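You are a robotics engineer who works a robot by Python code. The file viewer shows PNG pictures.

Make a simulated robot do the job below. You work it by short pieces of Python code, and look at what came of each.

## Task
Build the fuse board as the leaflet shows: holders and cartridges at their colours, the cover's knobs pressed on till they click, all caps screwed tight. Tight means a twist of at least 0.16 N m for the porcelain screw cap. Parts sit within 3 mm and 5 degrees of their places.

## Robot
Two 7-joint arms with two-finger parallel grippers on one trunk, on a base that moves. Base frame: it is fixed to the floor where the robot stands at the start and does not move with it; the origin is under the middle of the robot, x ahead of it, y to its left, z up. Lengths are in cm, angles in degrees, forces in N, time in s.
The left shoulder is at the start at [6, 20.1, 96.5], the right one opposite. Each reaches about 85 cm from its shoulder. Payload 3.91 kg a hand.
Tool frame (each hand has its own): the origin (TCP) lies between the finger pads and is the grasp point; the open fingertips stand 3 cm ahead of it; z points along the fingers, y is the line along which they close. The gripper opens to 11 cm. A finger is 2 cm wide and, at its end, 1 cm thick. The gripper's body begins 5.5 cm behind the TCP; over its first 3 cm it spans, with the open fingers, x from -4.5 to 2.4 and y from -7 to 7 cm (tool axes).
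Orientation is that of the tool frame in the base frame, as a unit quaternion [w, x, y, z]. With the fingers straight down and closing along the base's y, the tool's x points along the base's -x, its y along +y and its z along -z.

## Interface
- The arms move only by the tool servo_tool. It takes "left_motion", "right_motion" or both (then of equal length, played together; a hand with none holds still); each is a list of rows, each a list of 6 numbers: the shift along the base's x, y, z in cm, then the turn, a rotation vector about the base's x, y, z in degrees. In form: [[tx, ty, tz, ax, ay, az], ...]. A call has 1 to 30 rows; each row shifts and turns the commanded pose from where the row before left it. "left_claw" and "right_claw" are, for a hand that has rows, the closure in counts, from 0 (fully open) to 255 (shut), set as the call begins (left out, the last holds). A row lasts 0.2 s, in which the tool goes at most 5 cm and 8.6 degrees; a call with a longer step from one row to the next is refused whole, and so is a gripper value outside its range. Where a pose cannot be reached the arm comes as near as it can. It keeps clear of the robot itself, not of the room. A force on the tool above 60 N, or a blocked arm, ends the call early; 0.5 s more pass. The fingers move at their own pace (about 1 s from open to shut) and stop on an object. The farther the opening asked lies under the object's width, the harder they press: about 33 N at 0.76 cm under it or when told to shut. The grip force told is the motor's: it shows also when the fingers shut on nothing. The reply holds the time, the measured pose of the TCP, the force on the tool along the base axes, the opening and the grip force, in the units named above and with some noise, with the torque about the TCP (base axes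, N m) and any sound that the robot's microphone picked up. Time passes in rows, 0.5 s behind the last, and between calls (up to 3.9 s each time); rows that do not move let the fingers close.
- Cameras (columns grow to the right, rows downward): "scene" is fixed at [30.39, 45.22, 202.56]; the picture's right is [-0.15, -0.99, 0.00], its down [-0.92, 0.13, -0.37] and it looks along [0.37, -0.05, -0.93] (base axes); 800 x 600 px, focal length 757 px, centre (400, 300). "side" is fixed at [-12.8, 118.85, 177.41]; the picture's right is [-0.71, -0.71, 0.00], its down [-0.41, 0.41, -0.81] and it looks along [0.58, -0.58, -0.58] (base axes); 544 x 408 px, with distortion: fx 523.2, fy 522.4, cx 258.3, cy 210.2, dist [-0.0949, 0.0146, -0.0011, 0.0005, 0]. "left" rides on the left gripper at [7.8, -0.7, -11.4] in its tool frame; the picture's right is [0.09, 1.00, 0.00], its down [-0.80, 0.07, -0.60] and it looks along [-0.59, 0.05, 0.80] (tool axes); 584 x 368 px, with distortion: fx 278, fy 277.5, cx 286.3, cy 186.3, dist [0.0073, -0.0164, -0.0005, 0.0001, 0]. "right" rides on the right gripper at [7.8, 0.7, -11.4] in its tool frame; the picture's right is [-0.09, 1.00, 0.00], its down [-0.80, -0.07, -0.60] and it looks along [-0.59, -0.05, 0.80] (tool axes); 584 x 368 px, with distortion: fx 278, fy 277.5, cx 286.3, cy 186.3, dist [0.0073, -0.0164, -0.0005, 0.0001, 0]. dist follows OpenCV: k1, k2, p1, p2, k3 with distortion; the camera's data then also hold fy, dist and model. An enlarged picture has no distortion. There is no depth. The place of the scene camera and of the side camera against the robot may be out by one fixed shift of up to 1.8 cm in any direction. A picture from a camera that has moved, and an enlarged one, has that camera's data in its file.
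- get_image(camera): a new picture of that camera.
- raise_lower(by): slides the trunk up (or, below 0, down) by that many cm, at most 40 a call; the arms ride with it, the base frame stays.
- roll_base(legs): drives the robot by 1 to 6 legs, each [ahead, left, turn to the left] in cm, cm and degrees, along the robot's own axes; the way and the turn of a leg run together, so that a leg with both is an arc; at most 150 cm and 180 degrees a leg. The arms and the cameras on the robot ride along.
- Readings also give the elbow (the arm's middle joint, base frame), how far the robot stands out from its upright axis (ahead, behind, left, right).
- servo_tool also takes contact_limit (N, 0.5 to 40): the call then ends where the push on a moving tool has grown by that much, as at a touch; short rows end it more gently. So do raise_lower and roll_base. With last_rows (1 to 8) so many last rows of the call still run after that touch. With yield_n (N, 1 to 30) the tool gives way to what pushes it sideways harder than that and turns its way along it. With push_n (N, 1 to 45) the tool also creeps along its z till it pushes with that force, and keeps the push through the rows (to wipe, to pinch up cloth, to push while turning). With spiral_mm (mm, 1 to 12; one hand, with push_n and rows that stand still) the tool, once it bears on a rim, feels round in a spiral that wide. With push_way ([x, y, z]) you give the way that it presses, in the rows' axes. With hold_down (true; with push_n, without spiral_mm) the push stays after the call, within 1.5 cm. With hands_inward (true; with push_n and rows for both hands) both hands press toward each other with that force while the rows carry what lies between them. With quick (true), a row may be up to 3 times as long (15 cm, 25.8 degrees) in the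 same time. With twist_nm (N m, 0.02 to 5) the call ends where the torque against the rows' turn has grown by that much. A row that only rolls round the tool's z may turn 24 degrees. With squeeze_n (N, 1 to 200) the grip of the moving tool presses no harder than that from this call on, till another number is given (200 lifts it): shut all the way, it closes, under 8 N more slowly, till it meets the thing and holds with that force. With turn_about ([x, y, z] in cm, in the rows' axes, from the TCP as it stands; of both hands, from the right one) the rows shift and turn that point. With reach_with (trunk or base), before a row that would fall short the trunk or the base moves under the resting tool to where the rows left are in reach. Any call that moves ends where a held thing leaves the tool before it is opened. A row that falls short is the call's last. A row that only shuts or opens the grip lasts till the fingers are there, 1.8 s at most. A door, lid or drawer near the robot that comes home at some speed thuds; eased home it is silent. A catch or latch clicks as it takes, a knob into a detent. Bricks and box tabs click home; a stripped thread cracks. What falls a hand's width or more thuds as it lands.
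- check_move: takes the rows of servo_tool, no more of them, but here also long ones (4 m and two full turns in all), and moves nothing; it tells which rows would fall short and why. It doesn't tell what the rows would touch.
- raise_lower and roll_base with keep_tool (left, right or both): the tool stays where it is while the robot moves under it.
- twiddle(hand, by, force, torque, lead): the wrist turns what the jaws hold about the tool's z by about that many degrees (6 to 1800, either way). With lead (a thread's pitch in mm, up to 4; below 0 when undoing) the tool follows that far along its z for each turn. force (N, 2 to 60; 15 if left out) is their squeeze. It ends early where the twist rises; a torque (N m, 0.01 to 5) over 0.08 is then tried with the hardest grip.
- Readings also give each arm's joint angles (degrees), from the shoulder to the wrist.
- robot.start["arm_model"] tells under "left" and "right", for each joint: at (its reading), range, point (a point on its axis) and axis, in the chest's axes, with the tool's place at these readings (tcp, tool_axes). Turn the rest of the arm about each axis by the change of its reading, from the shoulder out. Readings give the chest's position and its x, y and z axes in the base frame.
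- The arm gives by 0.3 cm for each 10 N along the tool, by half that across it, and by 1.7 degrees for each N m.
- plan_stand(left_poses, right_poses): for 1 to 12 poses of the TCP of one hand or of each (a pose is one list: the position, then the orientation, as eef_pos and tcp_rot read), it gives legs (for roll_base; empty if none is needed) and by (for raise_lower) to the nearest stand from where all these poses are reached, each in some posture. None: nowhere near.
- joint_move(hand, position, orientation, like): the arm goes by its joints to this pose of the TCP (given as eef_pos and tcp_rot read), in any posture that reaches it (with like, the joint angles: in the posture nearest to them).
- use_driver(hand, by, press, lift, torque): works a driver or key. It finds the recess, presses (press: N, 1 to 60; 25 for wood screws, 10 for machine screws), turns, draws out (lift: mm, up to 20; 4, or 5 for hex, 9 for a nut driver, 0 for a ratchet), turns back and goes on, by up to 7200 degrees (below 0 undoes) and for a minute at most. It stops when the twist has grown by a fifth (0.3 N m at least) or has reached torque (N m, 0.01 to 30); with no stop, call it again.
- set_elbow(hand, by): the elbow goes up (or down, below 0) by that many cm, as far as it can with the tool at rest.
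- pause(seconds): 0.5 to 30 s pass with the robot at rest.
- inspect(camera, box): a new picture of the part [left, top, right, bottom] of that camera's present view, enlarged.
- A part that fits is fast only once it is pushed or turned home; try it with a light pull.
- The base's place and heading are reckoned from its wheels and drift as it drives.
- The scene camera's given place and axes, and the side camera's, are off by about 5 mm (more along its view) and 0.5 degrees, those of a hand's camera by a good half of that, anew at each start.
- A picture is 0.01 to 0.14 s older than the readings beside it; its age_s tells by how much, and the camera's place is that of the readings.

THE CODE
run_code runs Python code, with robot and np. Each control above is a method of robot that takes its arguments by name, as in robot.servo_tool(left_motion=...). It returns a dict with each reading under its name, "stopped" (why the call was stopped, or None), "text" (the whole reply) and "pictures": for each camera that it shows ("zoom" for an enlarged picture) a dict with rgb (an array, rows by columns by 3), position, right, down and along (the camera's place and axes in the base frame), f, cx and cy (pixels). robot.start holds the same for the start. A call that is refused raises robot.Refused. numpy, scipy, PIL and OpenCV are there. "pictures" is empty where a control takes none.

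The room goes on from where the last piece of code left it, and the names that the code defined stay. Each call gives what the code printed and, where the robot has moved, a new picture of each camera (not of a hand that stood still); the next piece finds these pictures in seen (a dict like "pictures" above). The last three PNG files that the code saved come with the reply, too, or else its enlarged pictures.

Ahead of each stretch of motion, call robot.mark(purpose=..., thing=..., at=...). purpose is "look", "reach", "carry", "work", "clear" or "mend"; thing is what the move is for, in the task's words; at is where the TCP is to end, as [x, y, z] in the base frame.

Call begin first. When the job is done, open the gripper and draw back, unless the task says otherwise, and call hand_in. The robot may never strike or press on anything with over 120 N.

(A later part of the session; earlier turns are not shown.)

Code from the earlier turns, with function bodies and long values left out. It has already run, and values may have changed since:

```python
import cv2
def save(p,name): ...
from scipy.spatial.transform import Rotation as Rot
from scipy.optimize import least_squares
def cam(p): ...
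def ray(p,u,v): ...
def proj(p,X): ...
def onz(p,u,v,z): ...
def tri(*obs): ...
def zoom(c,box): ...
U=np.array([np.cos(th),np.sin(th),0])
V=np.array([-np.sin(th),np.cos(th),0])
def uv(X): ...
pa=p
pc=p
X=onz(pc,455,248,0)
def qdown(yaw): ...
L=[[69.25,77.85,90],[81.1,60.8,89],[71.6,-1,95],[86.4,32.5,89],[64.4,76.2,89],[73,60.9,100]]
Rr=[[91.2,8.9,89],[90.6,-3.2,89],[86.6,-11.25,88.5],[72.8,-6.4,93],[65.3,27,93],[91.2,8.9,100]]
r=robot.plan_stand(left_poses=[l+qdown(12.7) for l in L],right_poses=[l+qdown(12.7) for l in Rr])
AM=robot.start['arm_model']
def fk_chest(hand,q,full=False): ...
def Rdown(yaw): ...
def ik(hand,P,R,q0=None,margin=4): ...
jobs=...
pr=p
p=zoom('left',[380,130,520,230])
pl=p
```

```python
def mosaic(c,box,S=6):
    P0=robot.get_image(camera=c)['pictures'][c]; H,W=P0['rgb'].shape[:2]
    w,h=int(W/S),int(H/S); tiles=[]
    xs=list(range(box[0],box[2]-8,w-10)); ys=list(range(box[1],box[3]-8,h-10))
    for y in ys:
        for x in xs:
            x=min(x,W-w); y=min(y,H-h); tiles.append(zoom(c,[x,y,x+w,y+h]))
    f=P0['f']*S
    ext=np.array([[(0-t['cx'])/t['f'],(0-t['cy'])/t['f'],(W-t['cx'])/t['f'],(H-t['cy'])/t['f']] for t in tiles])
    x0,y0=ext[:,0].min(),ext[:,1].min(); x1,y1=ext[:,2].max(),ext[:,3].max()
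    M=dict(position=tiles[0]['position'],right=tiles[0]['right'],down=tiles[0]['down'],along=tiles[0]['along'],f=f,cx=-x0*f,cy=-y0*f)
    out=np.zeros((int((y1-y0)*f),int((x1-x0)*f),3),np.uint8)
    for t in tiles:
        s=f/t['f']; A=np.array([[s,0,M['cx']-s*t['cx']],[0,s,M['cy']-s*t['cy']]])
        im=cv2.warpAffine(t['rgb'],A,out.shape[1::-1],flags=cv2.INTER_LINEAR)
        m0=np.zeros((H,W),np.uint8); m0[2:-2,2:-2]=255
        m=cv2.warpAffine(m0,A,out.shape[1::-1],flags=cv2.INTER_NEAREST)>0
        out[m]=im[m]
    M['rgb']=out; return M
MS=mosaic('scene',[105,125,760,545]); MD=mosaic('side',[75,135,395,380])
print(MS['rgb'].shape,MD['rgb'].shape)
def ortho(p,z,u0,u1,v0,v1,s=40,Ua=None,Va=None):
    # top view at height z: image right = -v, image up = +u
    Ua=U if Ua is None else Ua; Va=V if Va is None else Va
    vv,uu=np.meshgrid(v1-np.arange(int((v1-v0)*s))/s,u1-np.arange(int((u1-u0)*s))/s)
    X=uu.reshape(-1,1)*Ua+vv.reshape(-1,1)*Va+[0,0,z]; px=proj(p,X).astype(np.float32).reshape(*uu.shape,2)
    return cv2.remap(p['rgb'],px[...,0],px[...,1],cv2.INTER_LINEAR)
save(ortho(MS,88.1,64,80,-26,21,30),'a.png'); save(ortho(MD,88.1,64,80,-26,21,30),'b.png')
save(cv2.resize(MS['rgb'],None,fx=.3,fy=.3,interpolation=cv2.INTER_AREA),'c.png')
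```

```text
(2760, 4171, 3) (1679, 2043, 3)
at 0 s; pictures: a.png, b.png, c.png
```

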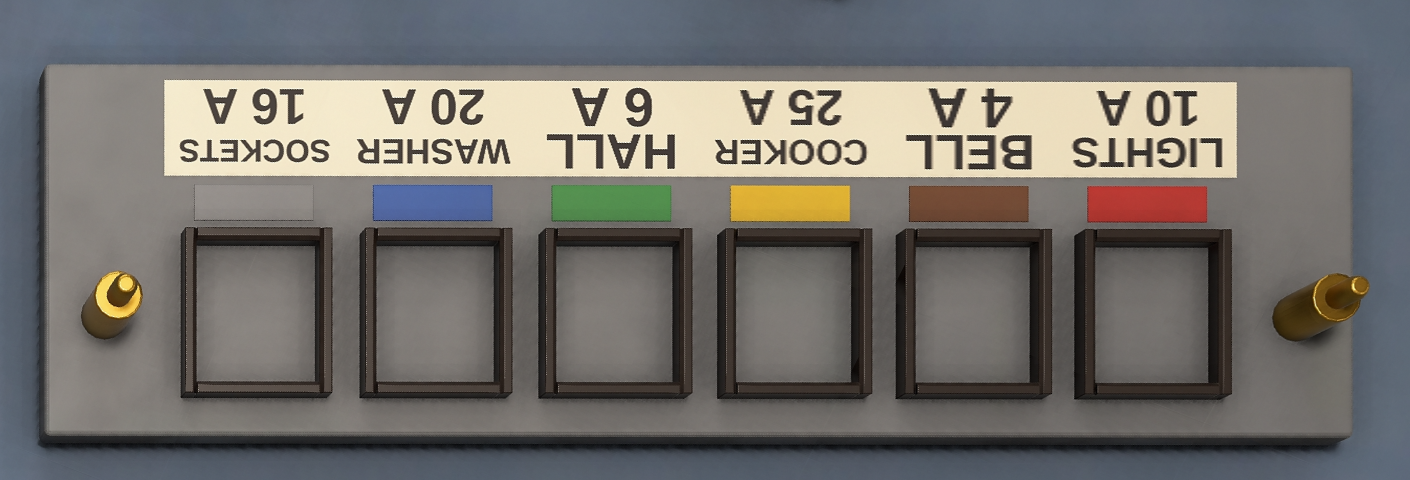

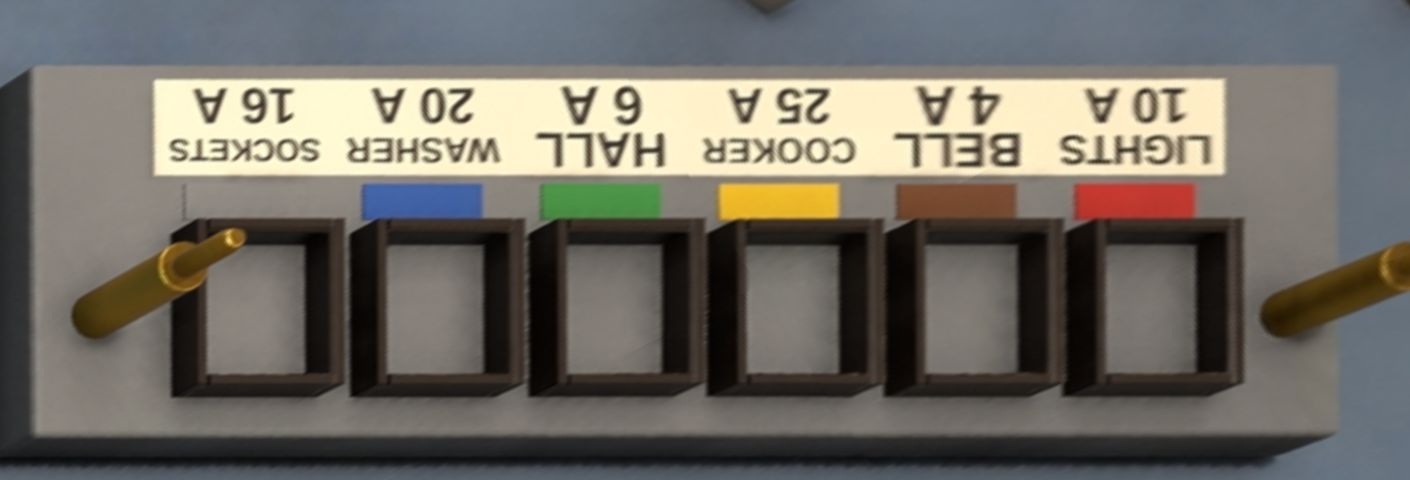

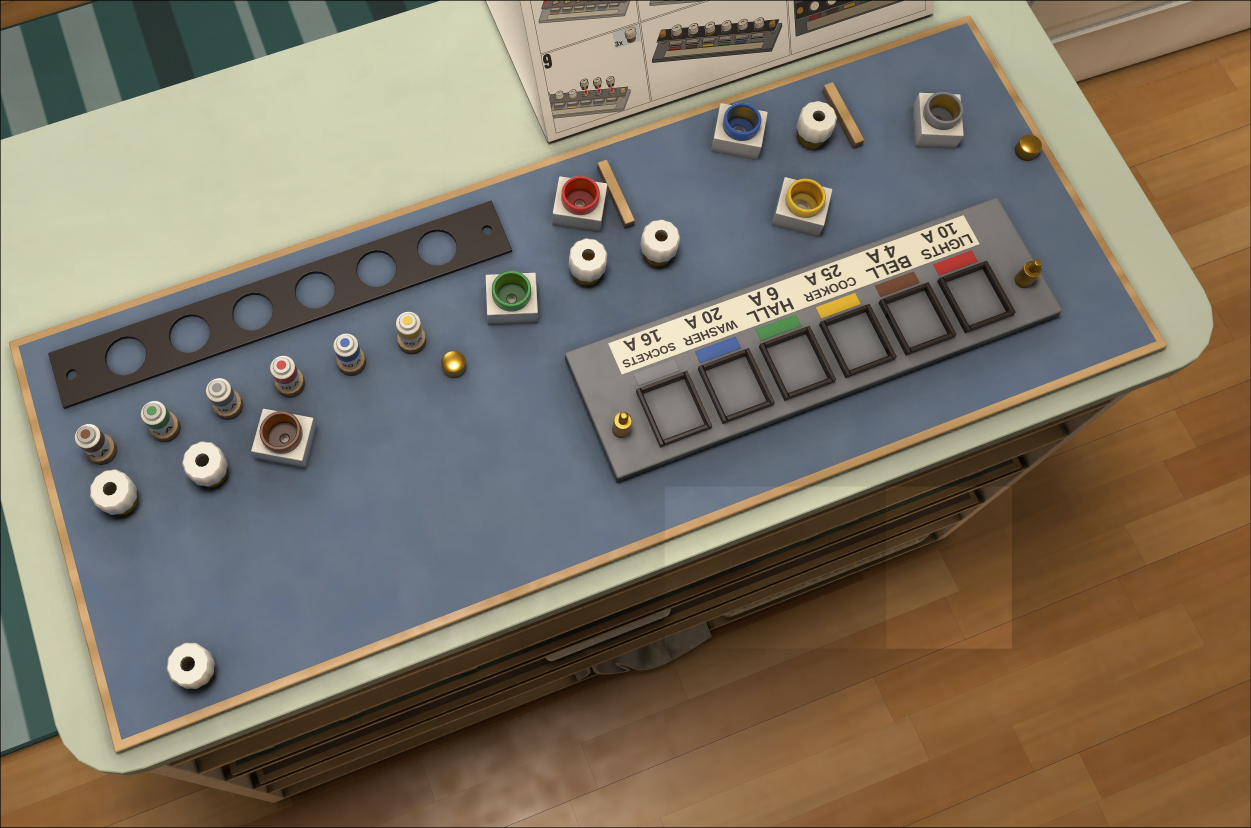

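```python
H0={'red':(91.4,12.7),'brown':(80.6,45.0),'yellow':(83.8,-6.7),'green':(84.7,22.0),'blue':(92.3,-3.3),'grey':(87.7,-23.0)}
def sheet(ims,n):
    rows=[np.hstack(ims[i:i+n]) for i in range(0,len(ims),n)]; return np.vstack(rows)
def grid(im,s,step=1):
    im=im.copy()
    for k in range(0,im.shape[0],int(s*step)):
        for j in range(0,im.shape[1],int(s*step)): cv2.circle(im,(j,k),1,(255,0,255),-1)
    return im
for nm,P in (('a.png',MS),('b.png',MD)):
    save(sheet([grid(ortho(P,88.7,u-4,u+4,v-4,v+4,50),50) for u,v in H0.values()],3),nm)
```

```text
Traceback (most recent call last):
  File "code11", line 11, in <module>
    save(sheet([grid(ortho(P,88.7,u-4,u+4,v-4,v+4,50),50) for u,v in H0.values()],3),nm)
         ~~~~~^^^^^^^^^^^^^^^^^^^^^^^^^^^^^^^^^^^^^^^^^^^^^^^^^^^^^^^^^^^^^^^^^^^^^^
  File "code11", line 4, in sheet
    rows=[np.hstack(ims[i:i+n]) for i in range(0,len(ims),n)]; return np.vstack(rows)
                                                                      ~~~~~~~~~^^^^^^
ValueError: all the input array dimensions except for the concatenation axis must match exactly, but along dimension 1, the array at index 0 has size 1199 and the array at index 1 has size 1200
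at 0 s; pictures: none, as the robot has not moved
```

```python
def ortho(p,z,u0,u1,v0,v1,s=40,Ua=None,Va=None):
    Ua=U if Ua is None else Ua; Va=V if Va is None else Va
    vv,uu=np.meshgrid(v1-np.arange(int(round((v1-v0)*s)))/s,u1-np.arange(int(round((u1-u0)*s)))/s)
    X=uu.reshape(-1,1)*Ua+vv.reshape(-1,1)*Va+[0,0,z]; px=proj(p,X).astype(np.float32).reshape(*uu.shape,2)
    return cv2.remap(p['rgb'],px[...,0],px[...,1],cv2.INTER_LINEAR)
for nm,P in (('a.png',MS),('b.png',MD)):
    save(sheet([grid(ortho(P,88.7,u-4,u+4,v-4,v+4,50),50) for u,v in H0.values()],3),nm)
```

```text
at 0 s; pictures: a.png, b.png
```

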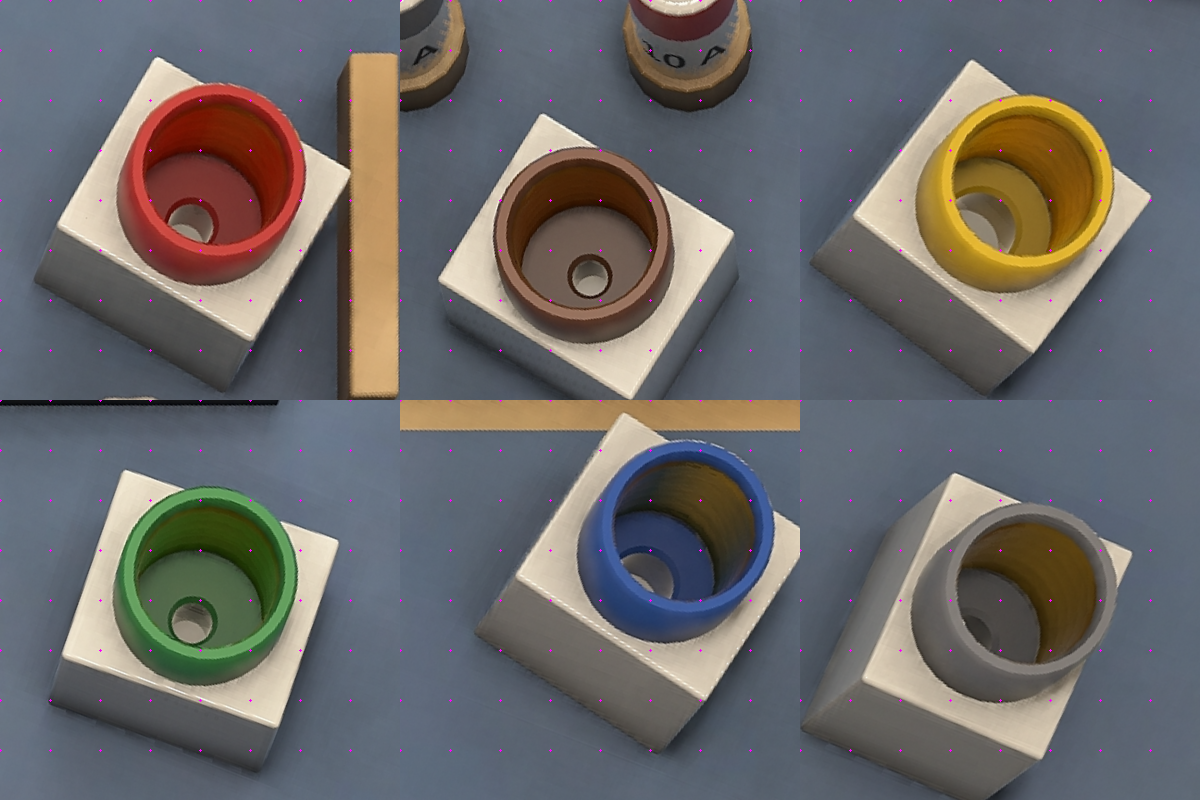

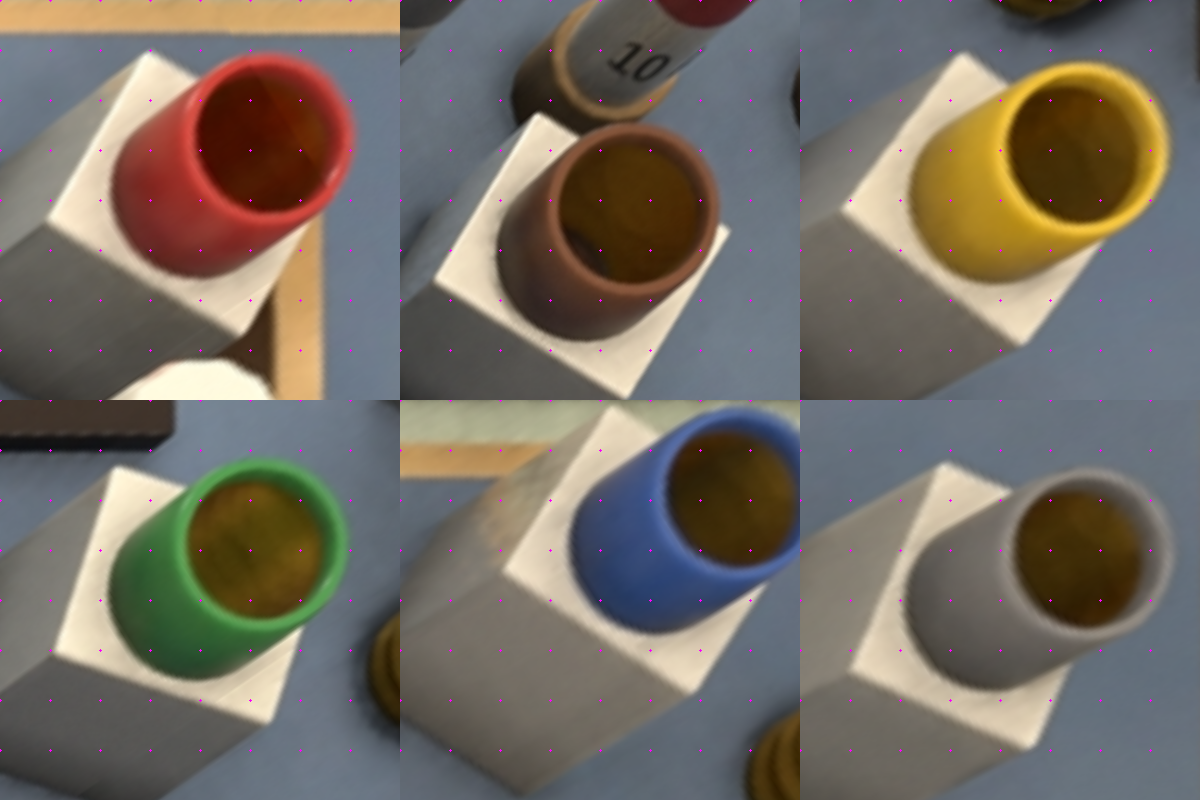

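```python
def W(u,v,z): return u*U+v*V+np.array([0,0,z])
def crop(p,X,r,out=400):
    c=proj(p,X)[0]; s=out/(2*r)
    A=np.array([[s,0,out/2-s*c[0]],[0,s,out/2-s*c[1]]])
    q=dict(p); q['rgb']=cv2.warpAffine(p['rgb'],A,(out,out),flags=cv2.INTER_CUBIC); q['f']=p['f']*s; q['cx']=p['cx']*s+A[0,2]; q['cy']=p['cy']*s+A[1,2]
    return q
def elev(p,X,w=3,z0=85.5,z1=92.5,s=60):
    # view on the vertical plane through X that faces the camera
    d=X-np.array(p['position']); d[2]=0; d/=np.linalg.norm(d); r=np.array([d[1],-d[0],0])
    aa,zz=np.meshgrid(-w+np.arange(int(round(2*w*s)))/s,z1-np.arange(int(round((z1-z0)*s)))/s)
    Y=np.array([X[0],X[1],0])+aa.reshape(-1,1)*r+zz.reshape(-1,1)*np.array([0,0,1.]); px=proj(p,Y).astype(np.float32).reshape(*aa.shape,2)
    return cv2.remap(p['rgb'],px[...,0],px[...,1],cv2.INTER_CUBIC)
items=[np.array(a) for a in ([70.487,72.168,91.2],[64.391,76.19,90.3],[72.637,46.108,87.3],[64.053,32.377,91.7],[77.78,40.154,89.8],[80.955,25.945,90.25])]
save(sheet([grid(elev(MD,X,3,84.5,93.5),60) for X in items],3),'a.png')
cs=[crop(P,X,r,500) for X in (W(90.5,-13.5,87),W(69.6,12.5,88)) for P,r in((MS,190),(MD,110))]
save(sheet([c['rgb'] for c in cs],2),'b.png')
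```

```text
at 0 s; pictures: a.png, b.png
```

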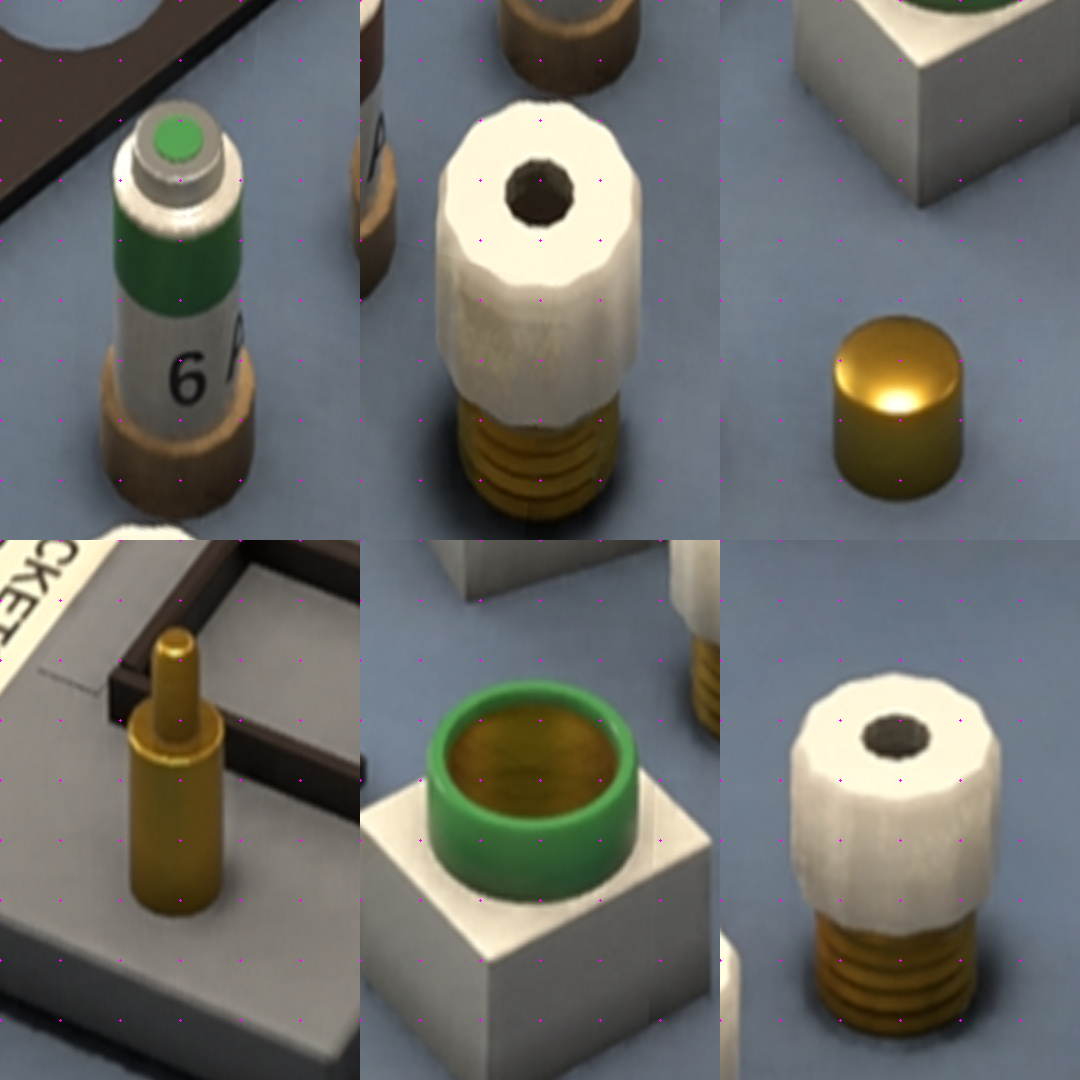

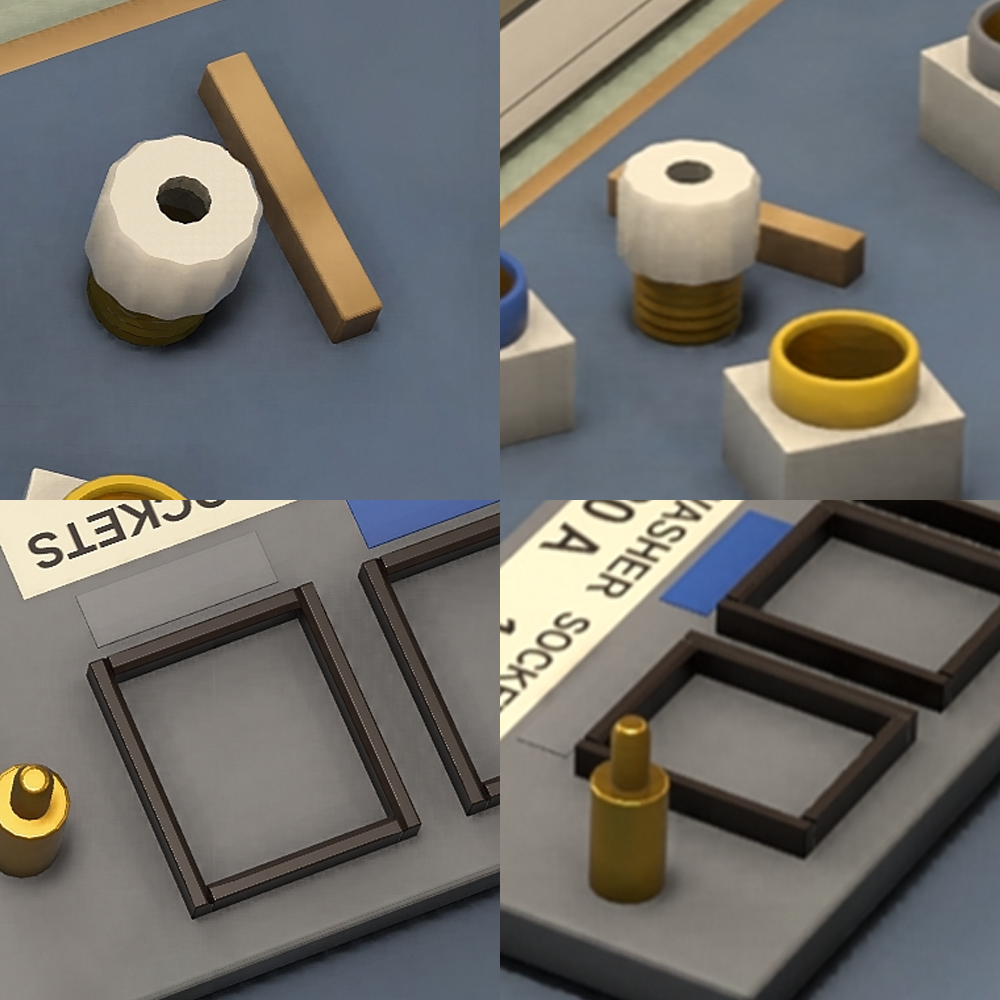

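```python
def brief(r,hands=('left','right')):
    print('t',r.get('t'),'stopped:',r.get('stopped'))
    for h in hands:
        if h+'_eef_pos' in r:
            X=np.array(r[h+'_eef_pos']); print(' ',h,X,'uv',uv(X),'q',np.array(r[h+'_tcp_rot']),'F',r[h+'_wrist_force'],'T',r[h+'_torque'],'w',r[h+'_grip_width'],r[h+'_grasp_force'],'J',r[h+'_joint angles'])
robot.mark(purpose='reach',thing='red holder',at=[77,-8,117])
r=robot.raise_lower(by=8); brief(r)
r=robot.roll_base(legs=[[29.3,8.8,12.6]]); print(r['text']); ST=r
```

```text
t 1.5 stopped: None
  left [ 24.14  37.26 129.66] uv [ 31.741  31.041 129.66 ] q [-0.001 -0.001  1.     0.   ] F [-0.5, 0.0, -0.7] T [0.02, 0.0, -0.02] w 10.98 0.0 J [59.4, -19.9, 30.9, 73.7, -8.0, 113.4, -33.0]
  right [ 43.48 -29.65 116.84] uv [ 35.898 -38.484 116.84 ] q [-0.002  0.     1.     0.   ] F [0.1, -0.7, -0.2] T [-0.06, 0.03, 0.0] w 11.01 0.0 J [-13.1, 10.8, -11.9, 77.6, -17.9, 92.3, 0.9]
t: 4.0
left_eef_pos: [44.44, 53.58, 129.74]
left_tcp_rot: [-0.002, -0.11, 0.994, 0.0]
left_wrist_force: [0.3, -0.7, 0.0]
left_torque: [-0.02, -0.04, 0.0]
left_grip_width: 10.98
left_grasp_force: 0.0
left_joint angles: [59.4, -19.8, 31.0, 73.6, -8.1, 113.5, -33.0]
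left_elbow: [24.22, 33.13, 137.79]
right_eef_pos: [77.76, -7.45, 116.99]
right_tcp_rot: [-0.002, -0.111, 0.994, 0.0]
right_wrist_force: [0.1, 0.1, -0.6]
right_torque: [0.01, 0.02, 0.0]
right_grip_width: 11.01
right_grasp_force: 0.0
right_joint angles: [-13.2, 10.8, -11.8, 77.5, -17.9, 92.4, 1.0]
right_elbow: [47.19, -14.95, 136.14]
trunk travel left (down, up): [-49.0, 10.0]
robot x, y, heading: [28.99, 11.94, 12.8]
stands out: [48.0, 28.7, 44.3, 36.6]
chest position: [29.13, 11.86, 104.64]
chest axes: [[0.9757, 0.219, -0.0013], [-0.219, 0.9757, -0.0001], [0.0012, 0.0003, 1.0]]
at 4 s; pictures: scene, right, left, side
```

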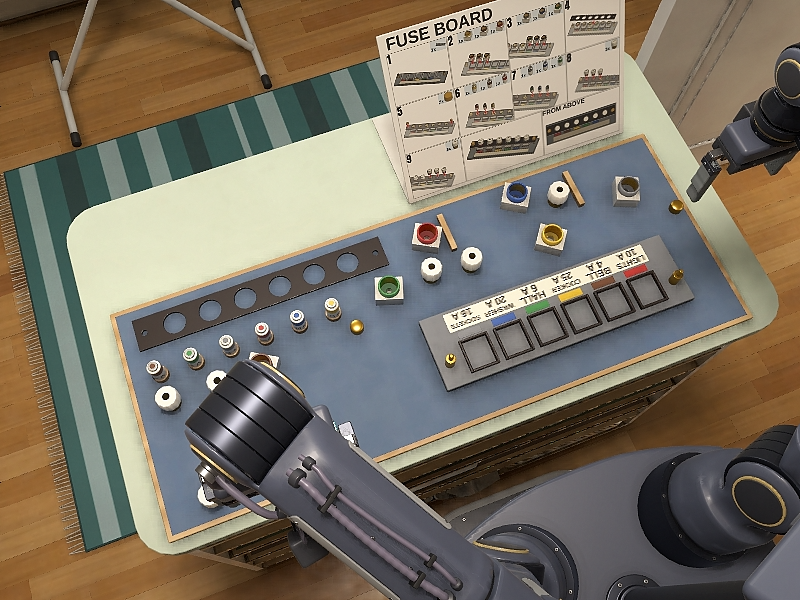

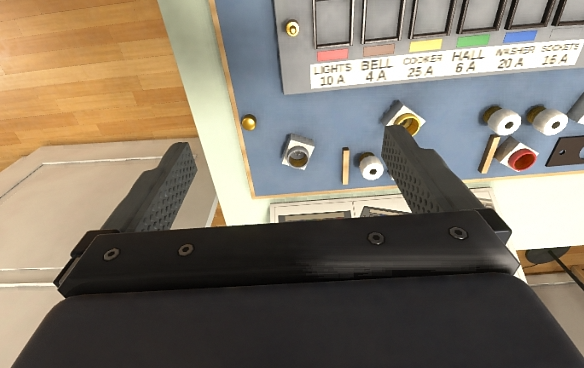

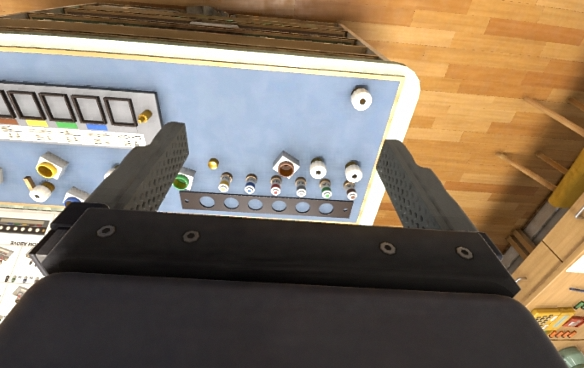

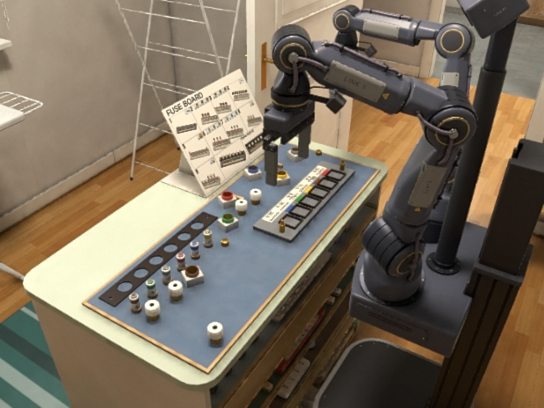

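```python
ps=[robot.get_image(camera='right') for i in range(8)]
print(ps[0].keys(), ps[0]['text'])
print(np.array([np.r_[p['pictures']['right']['position'],p['pictures']['right']['along'],p['pictures']['right']['right']] for p in ps]).round(4).tolist())
zs=[zoom('right',[200,0,400,126]) for i in range(4)]
print([ (z['position'].tolist(),z['along'].tolist(),z['f'],z['cx'],z['cy']) for z in zs])
```

```text
dict_keys(['stopped', 'text', 'taken', 'pictures']) taken
[[70.02, -8.48, 128.44, 0.5858, 0.0788, -0.8066, -0.1338, 0.991, -0.0005], [70.02, -8.48, 128.44, 0.5858, 0.0788, -0.8066, -0.1338, 0.991, -0.0005], [70.02, -8.48, 128.44, 0.5858, 0.0788, -0.8066, -0.1338, 0.991, -0.0005], [70.02, -8.48, 128.44, 0.5858, 0.0788, -0.8066, -0.1338, 0.991, -0.0005], [70.02, -8.48, 128.44, 0.5858, 0.0788, -0.8066, -0.1338, 0.991, -0.0005], [70.02, -8.48, 128.44, 0.5858, 0.0788, -0.8066, -0.1338, 0.991, -0.0005], [70.02, -8.48, 128.44, 0.5858, 0.0788, -0.8066, -0.1338, 0.991, -0.0005], [70.02, -8.48, 128.44, 0.5858, 0.0788, -0.8066, -0.1338, 0.991, -0.0005]]
[([70.02, -8.48, 128.44], [0.5858, 0.0788, -0.8066], 811.4, 251.8, 546.6), ([70.02, -8.48, 128.44], [0.5858, 0.0788, -0.8066], 811.4, 251.8, 546.6), ([70.02, -8.48, 128.44], [0.5858, 0.0788, -0.8066], 811.4, 251.8, 546.6), ([70.02, -8.48, 128.44], [0.5858, 0.0788, -0.8066], 811.4, 251.8, 546.6)]
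at 4 s; pictures: 096_zoom.png, 097_zoom.png, 098_zoom.png
```

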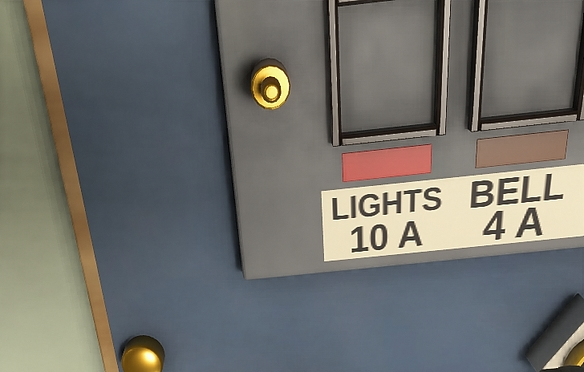

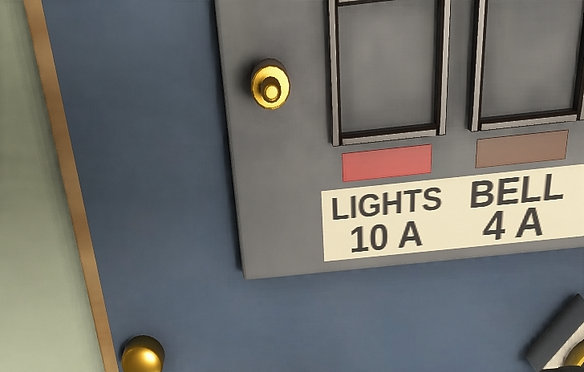

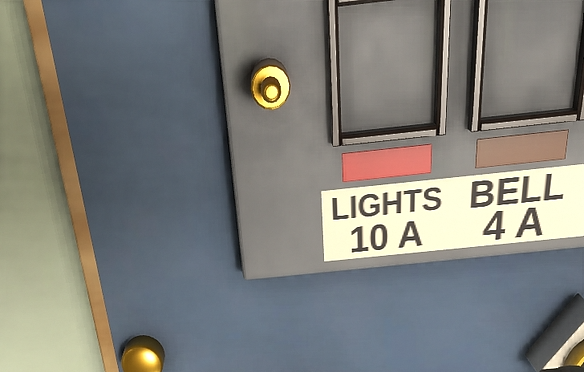

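```python
def camR(p):
    R=np.array([p['right'],p['down'],p['along']],float).T; u_,s_,vt=np.linalg.svd(R); return u_@vt
def qR(q): return Rot.from_quat([q[1],q[2],q[3],q[0]]).as_matrix()
def snap(h,S=4,box=(0,0,584,250)):
    m=mosaic(h,list(box),S); m['cam']=h; return m
MS['cam']='scene'; MD['cam']='side'
# landmarks: name -> (u,v,z,radius)
LM={}
for i in range(6):
    v=21-(254+178.7*i)/30
    LM['amp%d'%i]=(76.3,v,87.6,1.3); LM['txt%d'%i]=(74.6,v,87.6,1.2)
for n,X in dict(cbrown=[69.25,77.851,91.17],cgreen=[70.487,72.168,91.2],cgrey=[71.755,66.519,91.2],cred=[73.076,60.91,91.15],cblue=[74.403,55.286,91.1],cyellow=[75.607,49.603,91.1]).items(): LM[n]=(*uv(np.array(X)),0.6)
for n,X in dict(capA=[64.391,76.19,90.285],capB=[65.781,68.348,90.29],capC=[80.066,32.761,90.2],capD=[80.955,25.945,90.25],capE=[91.164,8.93,90.15],capF=[49.076,70.328,90.2]).items(): LM[n]=(*uv(np.array(X)),1.1)
LM['cov1']=(*uv(np.array([76.683,80.298,86.5])),1.0); LM['cov2']=(*uv(np.array([85.581,41.381,86.5])),1.0)
LM['mat1']=(59.9,65.3,86.3,0.9);LM['mat2']=(59.9,-31.4,86.3,0.9);LM['mat3']=(97.0,-31.8,86.3,0.9);LM['mat4']=(97.1,65.4,86.3,0.9)
def gray(im): return cv2.GaussianBlur(im.astype(np.float32),(0,0),1.0)
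SC=40
TPL={n:gray(ortho(MS,z,u-r,u+r,v-r,v+r,SC)) for n,(u,v,z,r) in LM.items()}
REFPX={n:proj(MS,W(u,v,z))[0] for n,(u,v,z,r) in LM.items()}
def match(p,n,X,search=1.5):
    u,v,z=uv(X); r=LM[n][3]; c=proj(p,X)[0]; H,Wd=p['rgb'].shape[:2]
    if (X-p['position'])@p['along']<3 or not(0<c[0]<Wd and 0<c[1]<H): return None
    im=gray(ortho(p,z,u-r-search,u+r+search,v-r-search,v+r+search,SC))
    m=cv2.matchTemplate(im,TPL[n],cv2.TM_CCOEFF_NORMED); _,mx,_,(x,y)=cv2.minMaxLoc(m)
    if x<1 or y<1 or x>=m.shape[1]-1 or y>=m.shape[0]-1: return None
    dx=.5*(m[y,x-1]-m[y,x+1])/(m[y,x-1]-2*m[y,x]+m[y,x+1]); dy=.5*(m[y-1,x]-m[y+1,x])/(m[y-1,x]-2*m[y,x]+m[y+1,x])
    dv=search-(x+dx)/SC; du=search-(y+dy)/SC
    return proj(p,W(u+du,v+dv,z))[0],mx,du,dv
PICS={'MS':MS,'MD':MD,'R1':snap('right'),'L1':snap('left')}
print(PICS['R1']['rgb'].shape)
for k in ('MD','R1','L1'):
    print(k)
    for n,(u,v,z,r) in LM.items():
        m=match(PICS[k],n,W(u,v,z),0.8 if k=='MD' else 2.5)
        if m and m[1]>0.6: print('  ',n,round(m[1],2),round(m[2],2),round(m[3],2))
save(cv2.resize(PICS['R1']['rgb'],None,fx=.6,fy=.6,interpolation=cv2.INTER_AREA),'a.png'); save(cv2.resize(PICS['L1']['rgb'],None,fx=.6,fy=.6,interpolation=cv2.INTER_AREA),'b.png')
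```

```text
(1060, 2414, 3)
MD
   amp0 0.96 0.21 -0.15
   txt0 0.94 0.21 -0.15
   amp1 0.96 0.23 -0.15
   txt1 0.95 0.22 -0.15
   amp2 0.96 0.24 -0.14
   txt2 0.96 0.24 -0.15
   amp3 0.96 0.24 -0.11
   txt3 0.95 0.23 -0.11
   amp4 0.96 0.26 -0.11
   txt4 0.96 0.26 -0.11
   amp5 0.96 0.28 -0.11
   txt5 0.96 0.28 -0.11
   cbrown 0.79 -0.05 -0.02
   cgreen 0.63 -0.07 0.03
   capA 0.99 -0.03 0.01
   capB 0.99 0.01 0.04
   capC 0.98 0.17 0.03
   capD 0.99 0.14 0.11
   capE 0.98 0.25 0.01
   capF 0.99 0.04 -0.12
   mat1 0.83 -0.12 0.07
   mat2 0.91 0.16 0.36
   mat3 0.96 0.15 0.43
   mat4 0.87 -0.16 0.12
R1
   amp0 0.95 1.2 0.12
   txt0 0.97 1.16 0.11
   amp1 0.95 1.27 -0.02
   txt1 0.97 1.24 -0.03
   amp2 0.96 1.34 -0.17
   txt2 0.98 1.31 -0.18
   amp3 0.95 1.42 -0.32
   txt3 0.97 1.38 -0.33
   amp4 0.95 1.49 -0.49
   txt4 0.96 1.46 -0.5
   amp5 0.94 1.57 -0.66
   txt5 0.96 1.53 -0.66
   capC 0.99 1.42 0.17
   capD 0.99 1.48 -0.05
   capE 0.98 1.92 -0.39
   mat3 0.97 2.2 -1.14
L1
   amp0 0.78 1.39 -1.47
   txt0 0.96 1.37 -1.47
   amp1 0.93 1.47 -1.58
   txt1 0.95 1.44 -1.59
   amp2 0.94 1.54 -1.7
   txt2 0.95 1.51 -1.71
   amp3 0.94 1.61 -1.83
   txt3 0.94 1.58 -1.83
   amp4 0.96 1.67 -1.95
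   txt4 0.96 1.65 -1.96
   cbrown 0.92 0.98 -0.46
   cgreen 0.93 1.02 -0.56
   cgrey 0.88 1.08 -0.67
   cred 0.93 1.19 -0.76
   cblue 0.9 1.27 -0.87
   cyellow 0.85 1.33 -0.98
   capA 0.99 0.89 -0.54
   capB 0.99 0.97 -0.67
   capE 0.99 1.99 -1.81
   capF 0.99 0.65 -0.73
   cov1 0.85 0.99 -0.45
   cov2 0.83 1.46 -1.03
   mat1 0.97 0.46 -0.76
at 4 s; pictures: a.png, b.png
```

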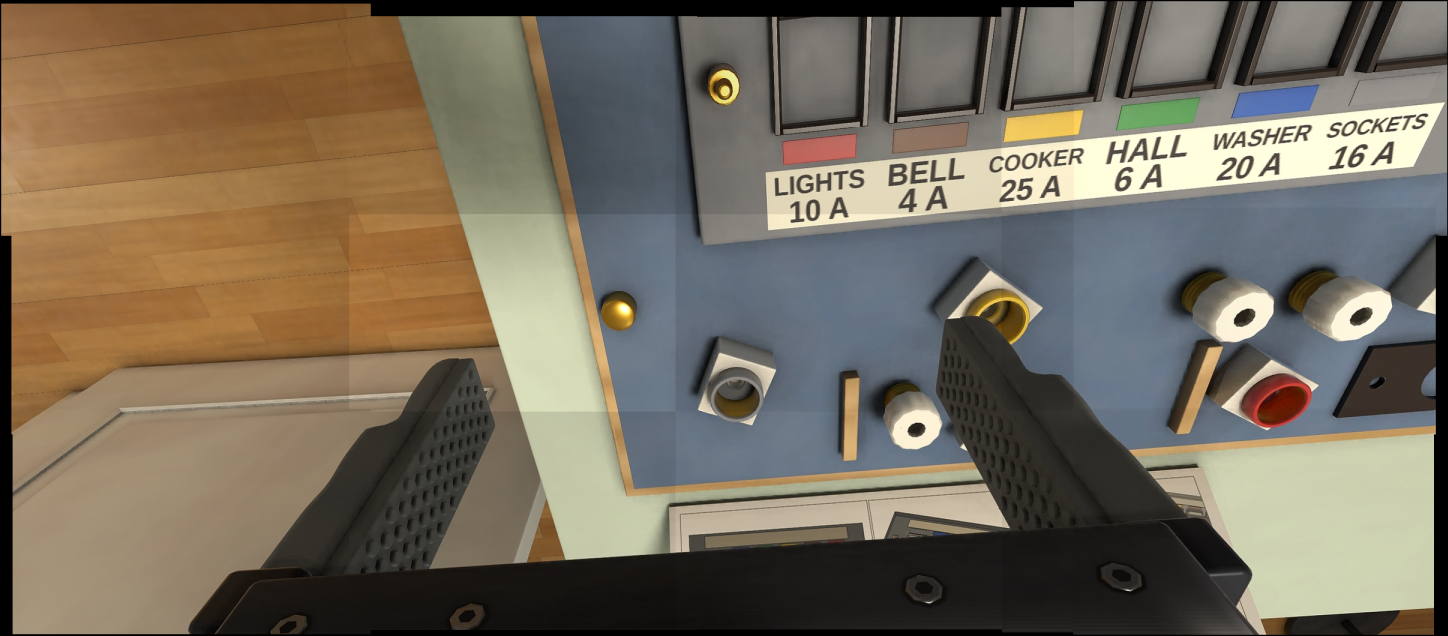

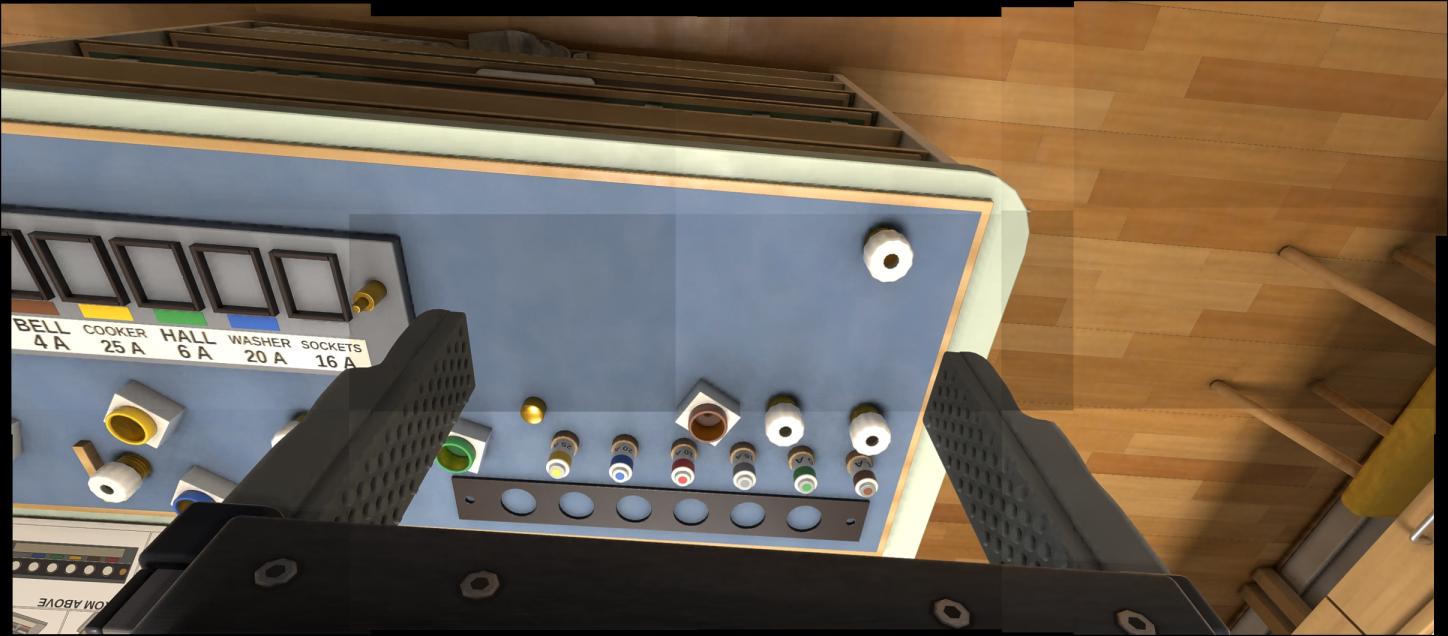

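```python
OBS={}   # (pic,lm)->(px,sigma in rad)
for n in LM: OBS[('MS',n)]=REFPX[n]
CAL={c:np.zeros(6) for c in ('scene','side','left','right')}
POS={n:W(*LM[n][:3]) for n in LM}
PN={}
def corr(p,d=None,pn=None):
    d=CAL[p['cam']] if d is None else d
    if pn is not None: d=d+pn
    R=camR(p); q=dict(p); q['position']=np.array(p['position'])+R@d[:3]; R2=R@Rot.from_rotvec(np.radians(d[3:])).as_matrix()
    q['right'],q['down'],q['along']=R2.T; return q
GONE=set()
def addobs(k,search=0.6,thr=0.85,names=None,verbose=True):
    p=corr(PICS[k]); out=[]
    for n in (names or LM):
        if n in GONE: continue
        m=match(p,n,POS[n],search)
        t=thr if not n.startswith(('amp','txt','cap')) else 0.92
        if m and m[1]>t: OBS[(k,n)]=m[0]; out.append('%s %.2f(%.2f,%.2f)'%(n,m[1],m[2],m[3]))
    if verbose: print(k,'; '.join(out))
addobs('MD',0.8,verbose=False); addobs('R1',2.6,verbose=False); addobs('L1',2.6,verbose=False)
EXTRA=[]  # extra residual functions f(cal,pos,pn)
def grp(n):
    if n[:3] in('amp','txt'): return 'plate'
    if n[:3] in('cap','cov','mat'): return n[:3]
    if n[0]=='c': return 'cart'
    return n
def sig(k,n):
    s=0.015 if n[:3] in('amp','txt') else 0.025 if n[:3]=='cap' else 0.05
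    return s*(1.5 if k=='MD' else 1)
def BA(verbose=True):
    global CAL,POS,PN
    cams=list(CAL); lms=list(POS); hp=[k for k in PICS if PICS[k]['cam'] in('left','right') and any(a==k for a,b in OBS)]
    gs=sorted(set(grp(n) for n in lms))
    byp={k:[n for (a,n) in OBS if a==k] for k in PICS}; byp={k:v for k,v in byp.items() if v}
    lite={k:{a:b for a,b in PICS[k].items() if a!='rgb'} for k in byp}
    Rs=camR(MS); Rd=camR(MD)
    x0=np.r_[np.concatenate([CAL[c] for c in cams]),np.concatenate([POS[n] for n in lms]),np.concatenate([PN.get(k,np.zeros(6)) for k in hp])]
    def un(x):
        cal={c:x[6*i:6*i+6] for i,c in enumerate(cams)}; o=24; pos={n:x[o+3*i:o+3*i+3] for i,n in enumerate(lms)}; o+=3*len(lms)
        return cal,pos,{k:x[o+6*i:o+6*i+6] for i,k in enumerate(hp)}
    def f(x,det=False):
        cal,pos,pn=un(x); res=[]; D={}
        for k,ns in byp.items():
            p=corr(lite[k],cal[lite[k]['cam']],pn.get(k)); X=np.array([pos[n] for n in ns])
            e=(proj(p,X)-np.array([OBS[(k,n)] for n in ns]))/p['f']*((X-p['position'])@p['along'])[:,None]
            D[k]=e; res.append((e/np.array([sig(k,n) for n in ns])[:,None]).ravel())
        if det: return D
        for c in('left','right'): res.append(cal[c]/[.25,.25,.3,.3,.3,.3])
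        a=Rs@cal['scene'][:3]; b=Rd@cal['side'][:3]
        res+= [(a-b)/0.8,(a+b)/2/1.5,cal['scene'][3:]/.5,cal['side'][3:]/.5]
        for k in hp: res.append(pn[k]/[.03,.03,.03,.04,.04,.04])
        for g in gs:
            z=np.array([pos[n][2] for n in lms if grp(n)==g]); res.append((z-z.mean())/(0.005 if g=='plate' else 0.03))
        res.append(np.array([pos[n][2]-LM[n][2] for n in lms if n in LM])/20)
        for e in EXTRA: res.append(np.atleast_1d(e(cal,pos,pn)))
        return np.concatenate(res)
    s=least_squares(f,x0,loss='soft_l1',f_scale=2,max_nfev=30)
    CAL,POS,PN=un(s.x)
    cov=np.linalg.inv(s.jac.T@s.jac); sd=np.sqrt(np.diag(cov))
    if verbose:
        for i,c in enumerate(cams): print(c,CAL[c],'sd',sd[6*i:6*i+6].round(2))
        for k,e in f(s.x,True).items(): print(k,len(e),'rms %.3f max %.3f'%(np.sqrt((e**2).mean()),abs(e).max()),PN.get(k,''))
        for n in('amp0','amp5','capA','capE','cgreen','cov1','mat1'):
            i=24+3*lms.index(n); print(n,uv(POS[n]),sd[i:i+3].round(2))
BA()
```

```text
scene [-0.253 -0.128 -0.292  0.04   0.163 -0.461] sd [0.49 0.51 0.55 0.18 0.15 0.16]
side [ 0.25   0.008 -0.167  0.096 -0.065 -0.265] sd [0.53 0.49 0.89 0.09 0.16 0.14]
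left [ 0.901 -0.586  0.27   0.239 -0.154  0.133] sd [0.46 0.41 0.24 0.15 0.12 0.15]
right [ 0.388 -1.042  0.033  0.212 -0.007  0.208] sd [0.33 0.46 0.24 0.2  0.15 0.16]
MS 30 rms 0.005 max 0.020 
MD 21 rms 0.011 max 0.048 
R1 16 rms 0.005 max 0.021 [ 0.004 -0.006  0.     0.004  0.     0.003]
L1 20 rms 0.004 max 0.008 [ 0.006 -0.005  0.002  0.004 -0.002  0.002]
amp0 [76.428 12.354 87.933] [0.39 0.35 0.42]
amp5 [ 76.674 -17.523  87.934] [0.42 0.33 0.42]
capA [79.395 60.057 90.35 ] [0.4  0.55 0.42]
capE [ 91.304 -11.524  90.351] [0.46 0.34 0.42]
cgreen [84.536 54.841 91.189] [0.41 0.53 0.43]
cov1 [92.297 61.428 86.509] [ 5.62  4.25 14.14]
mat1 [59.709 65.096 86.147] [0.4  0.55 0.44]
at 4 s; pictures: none, as the robot has not moved
```

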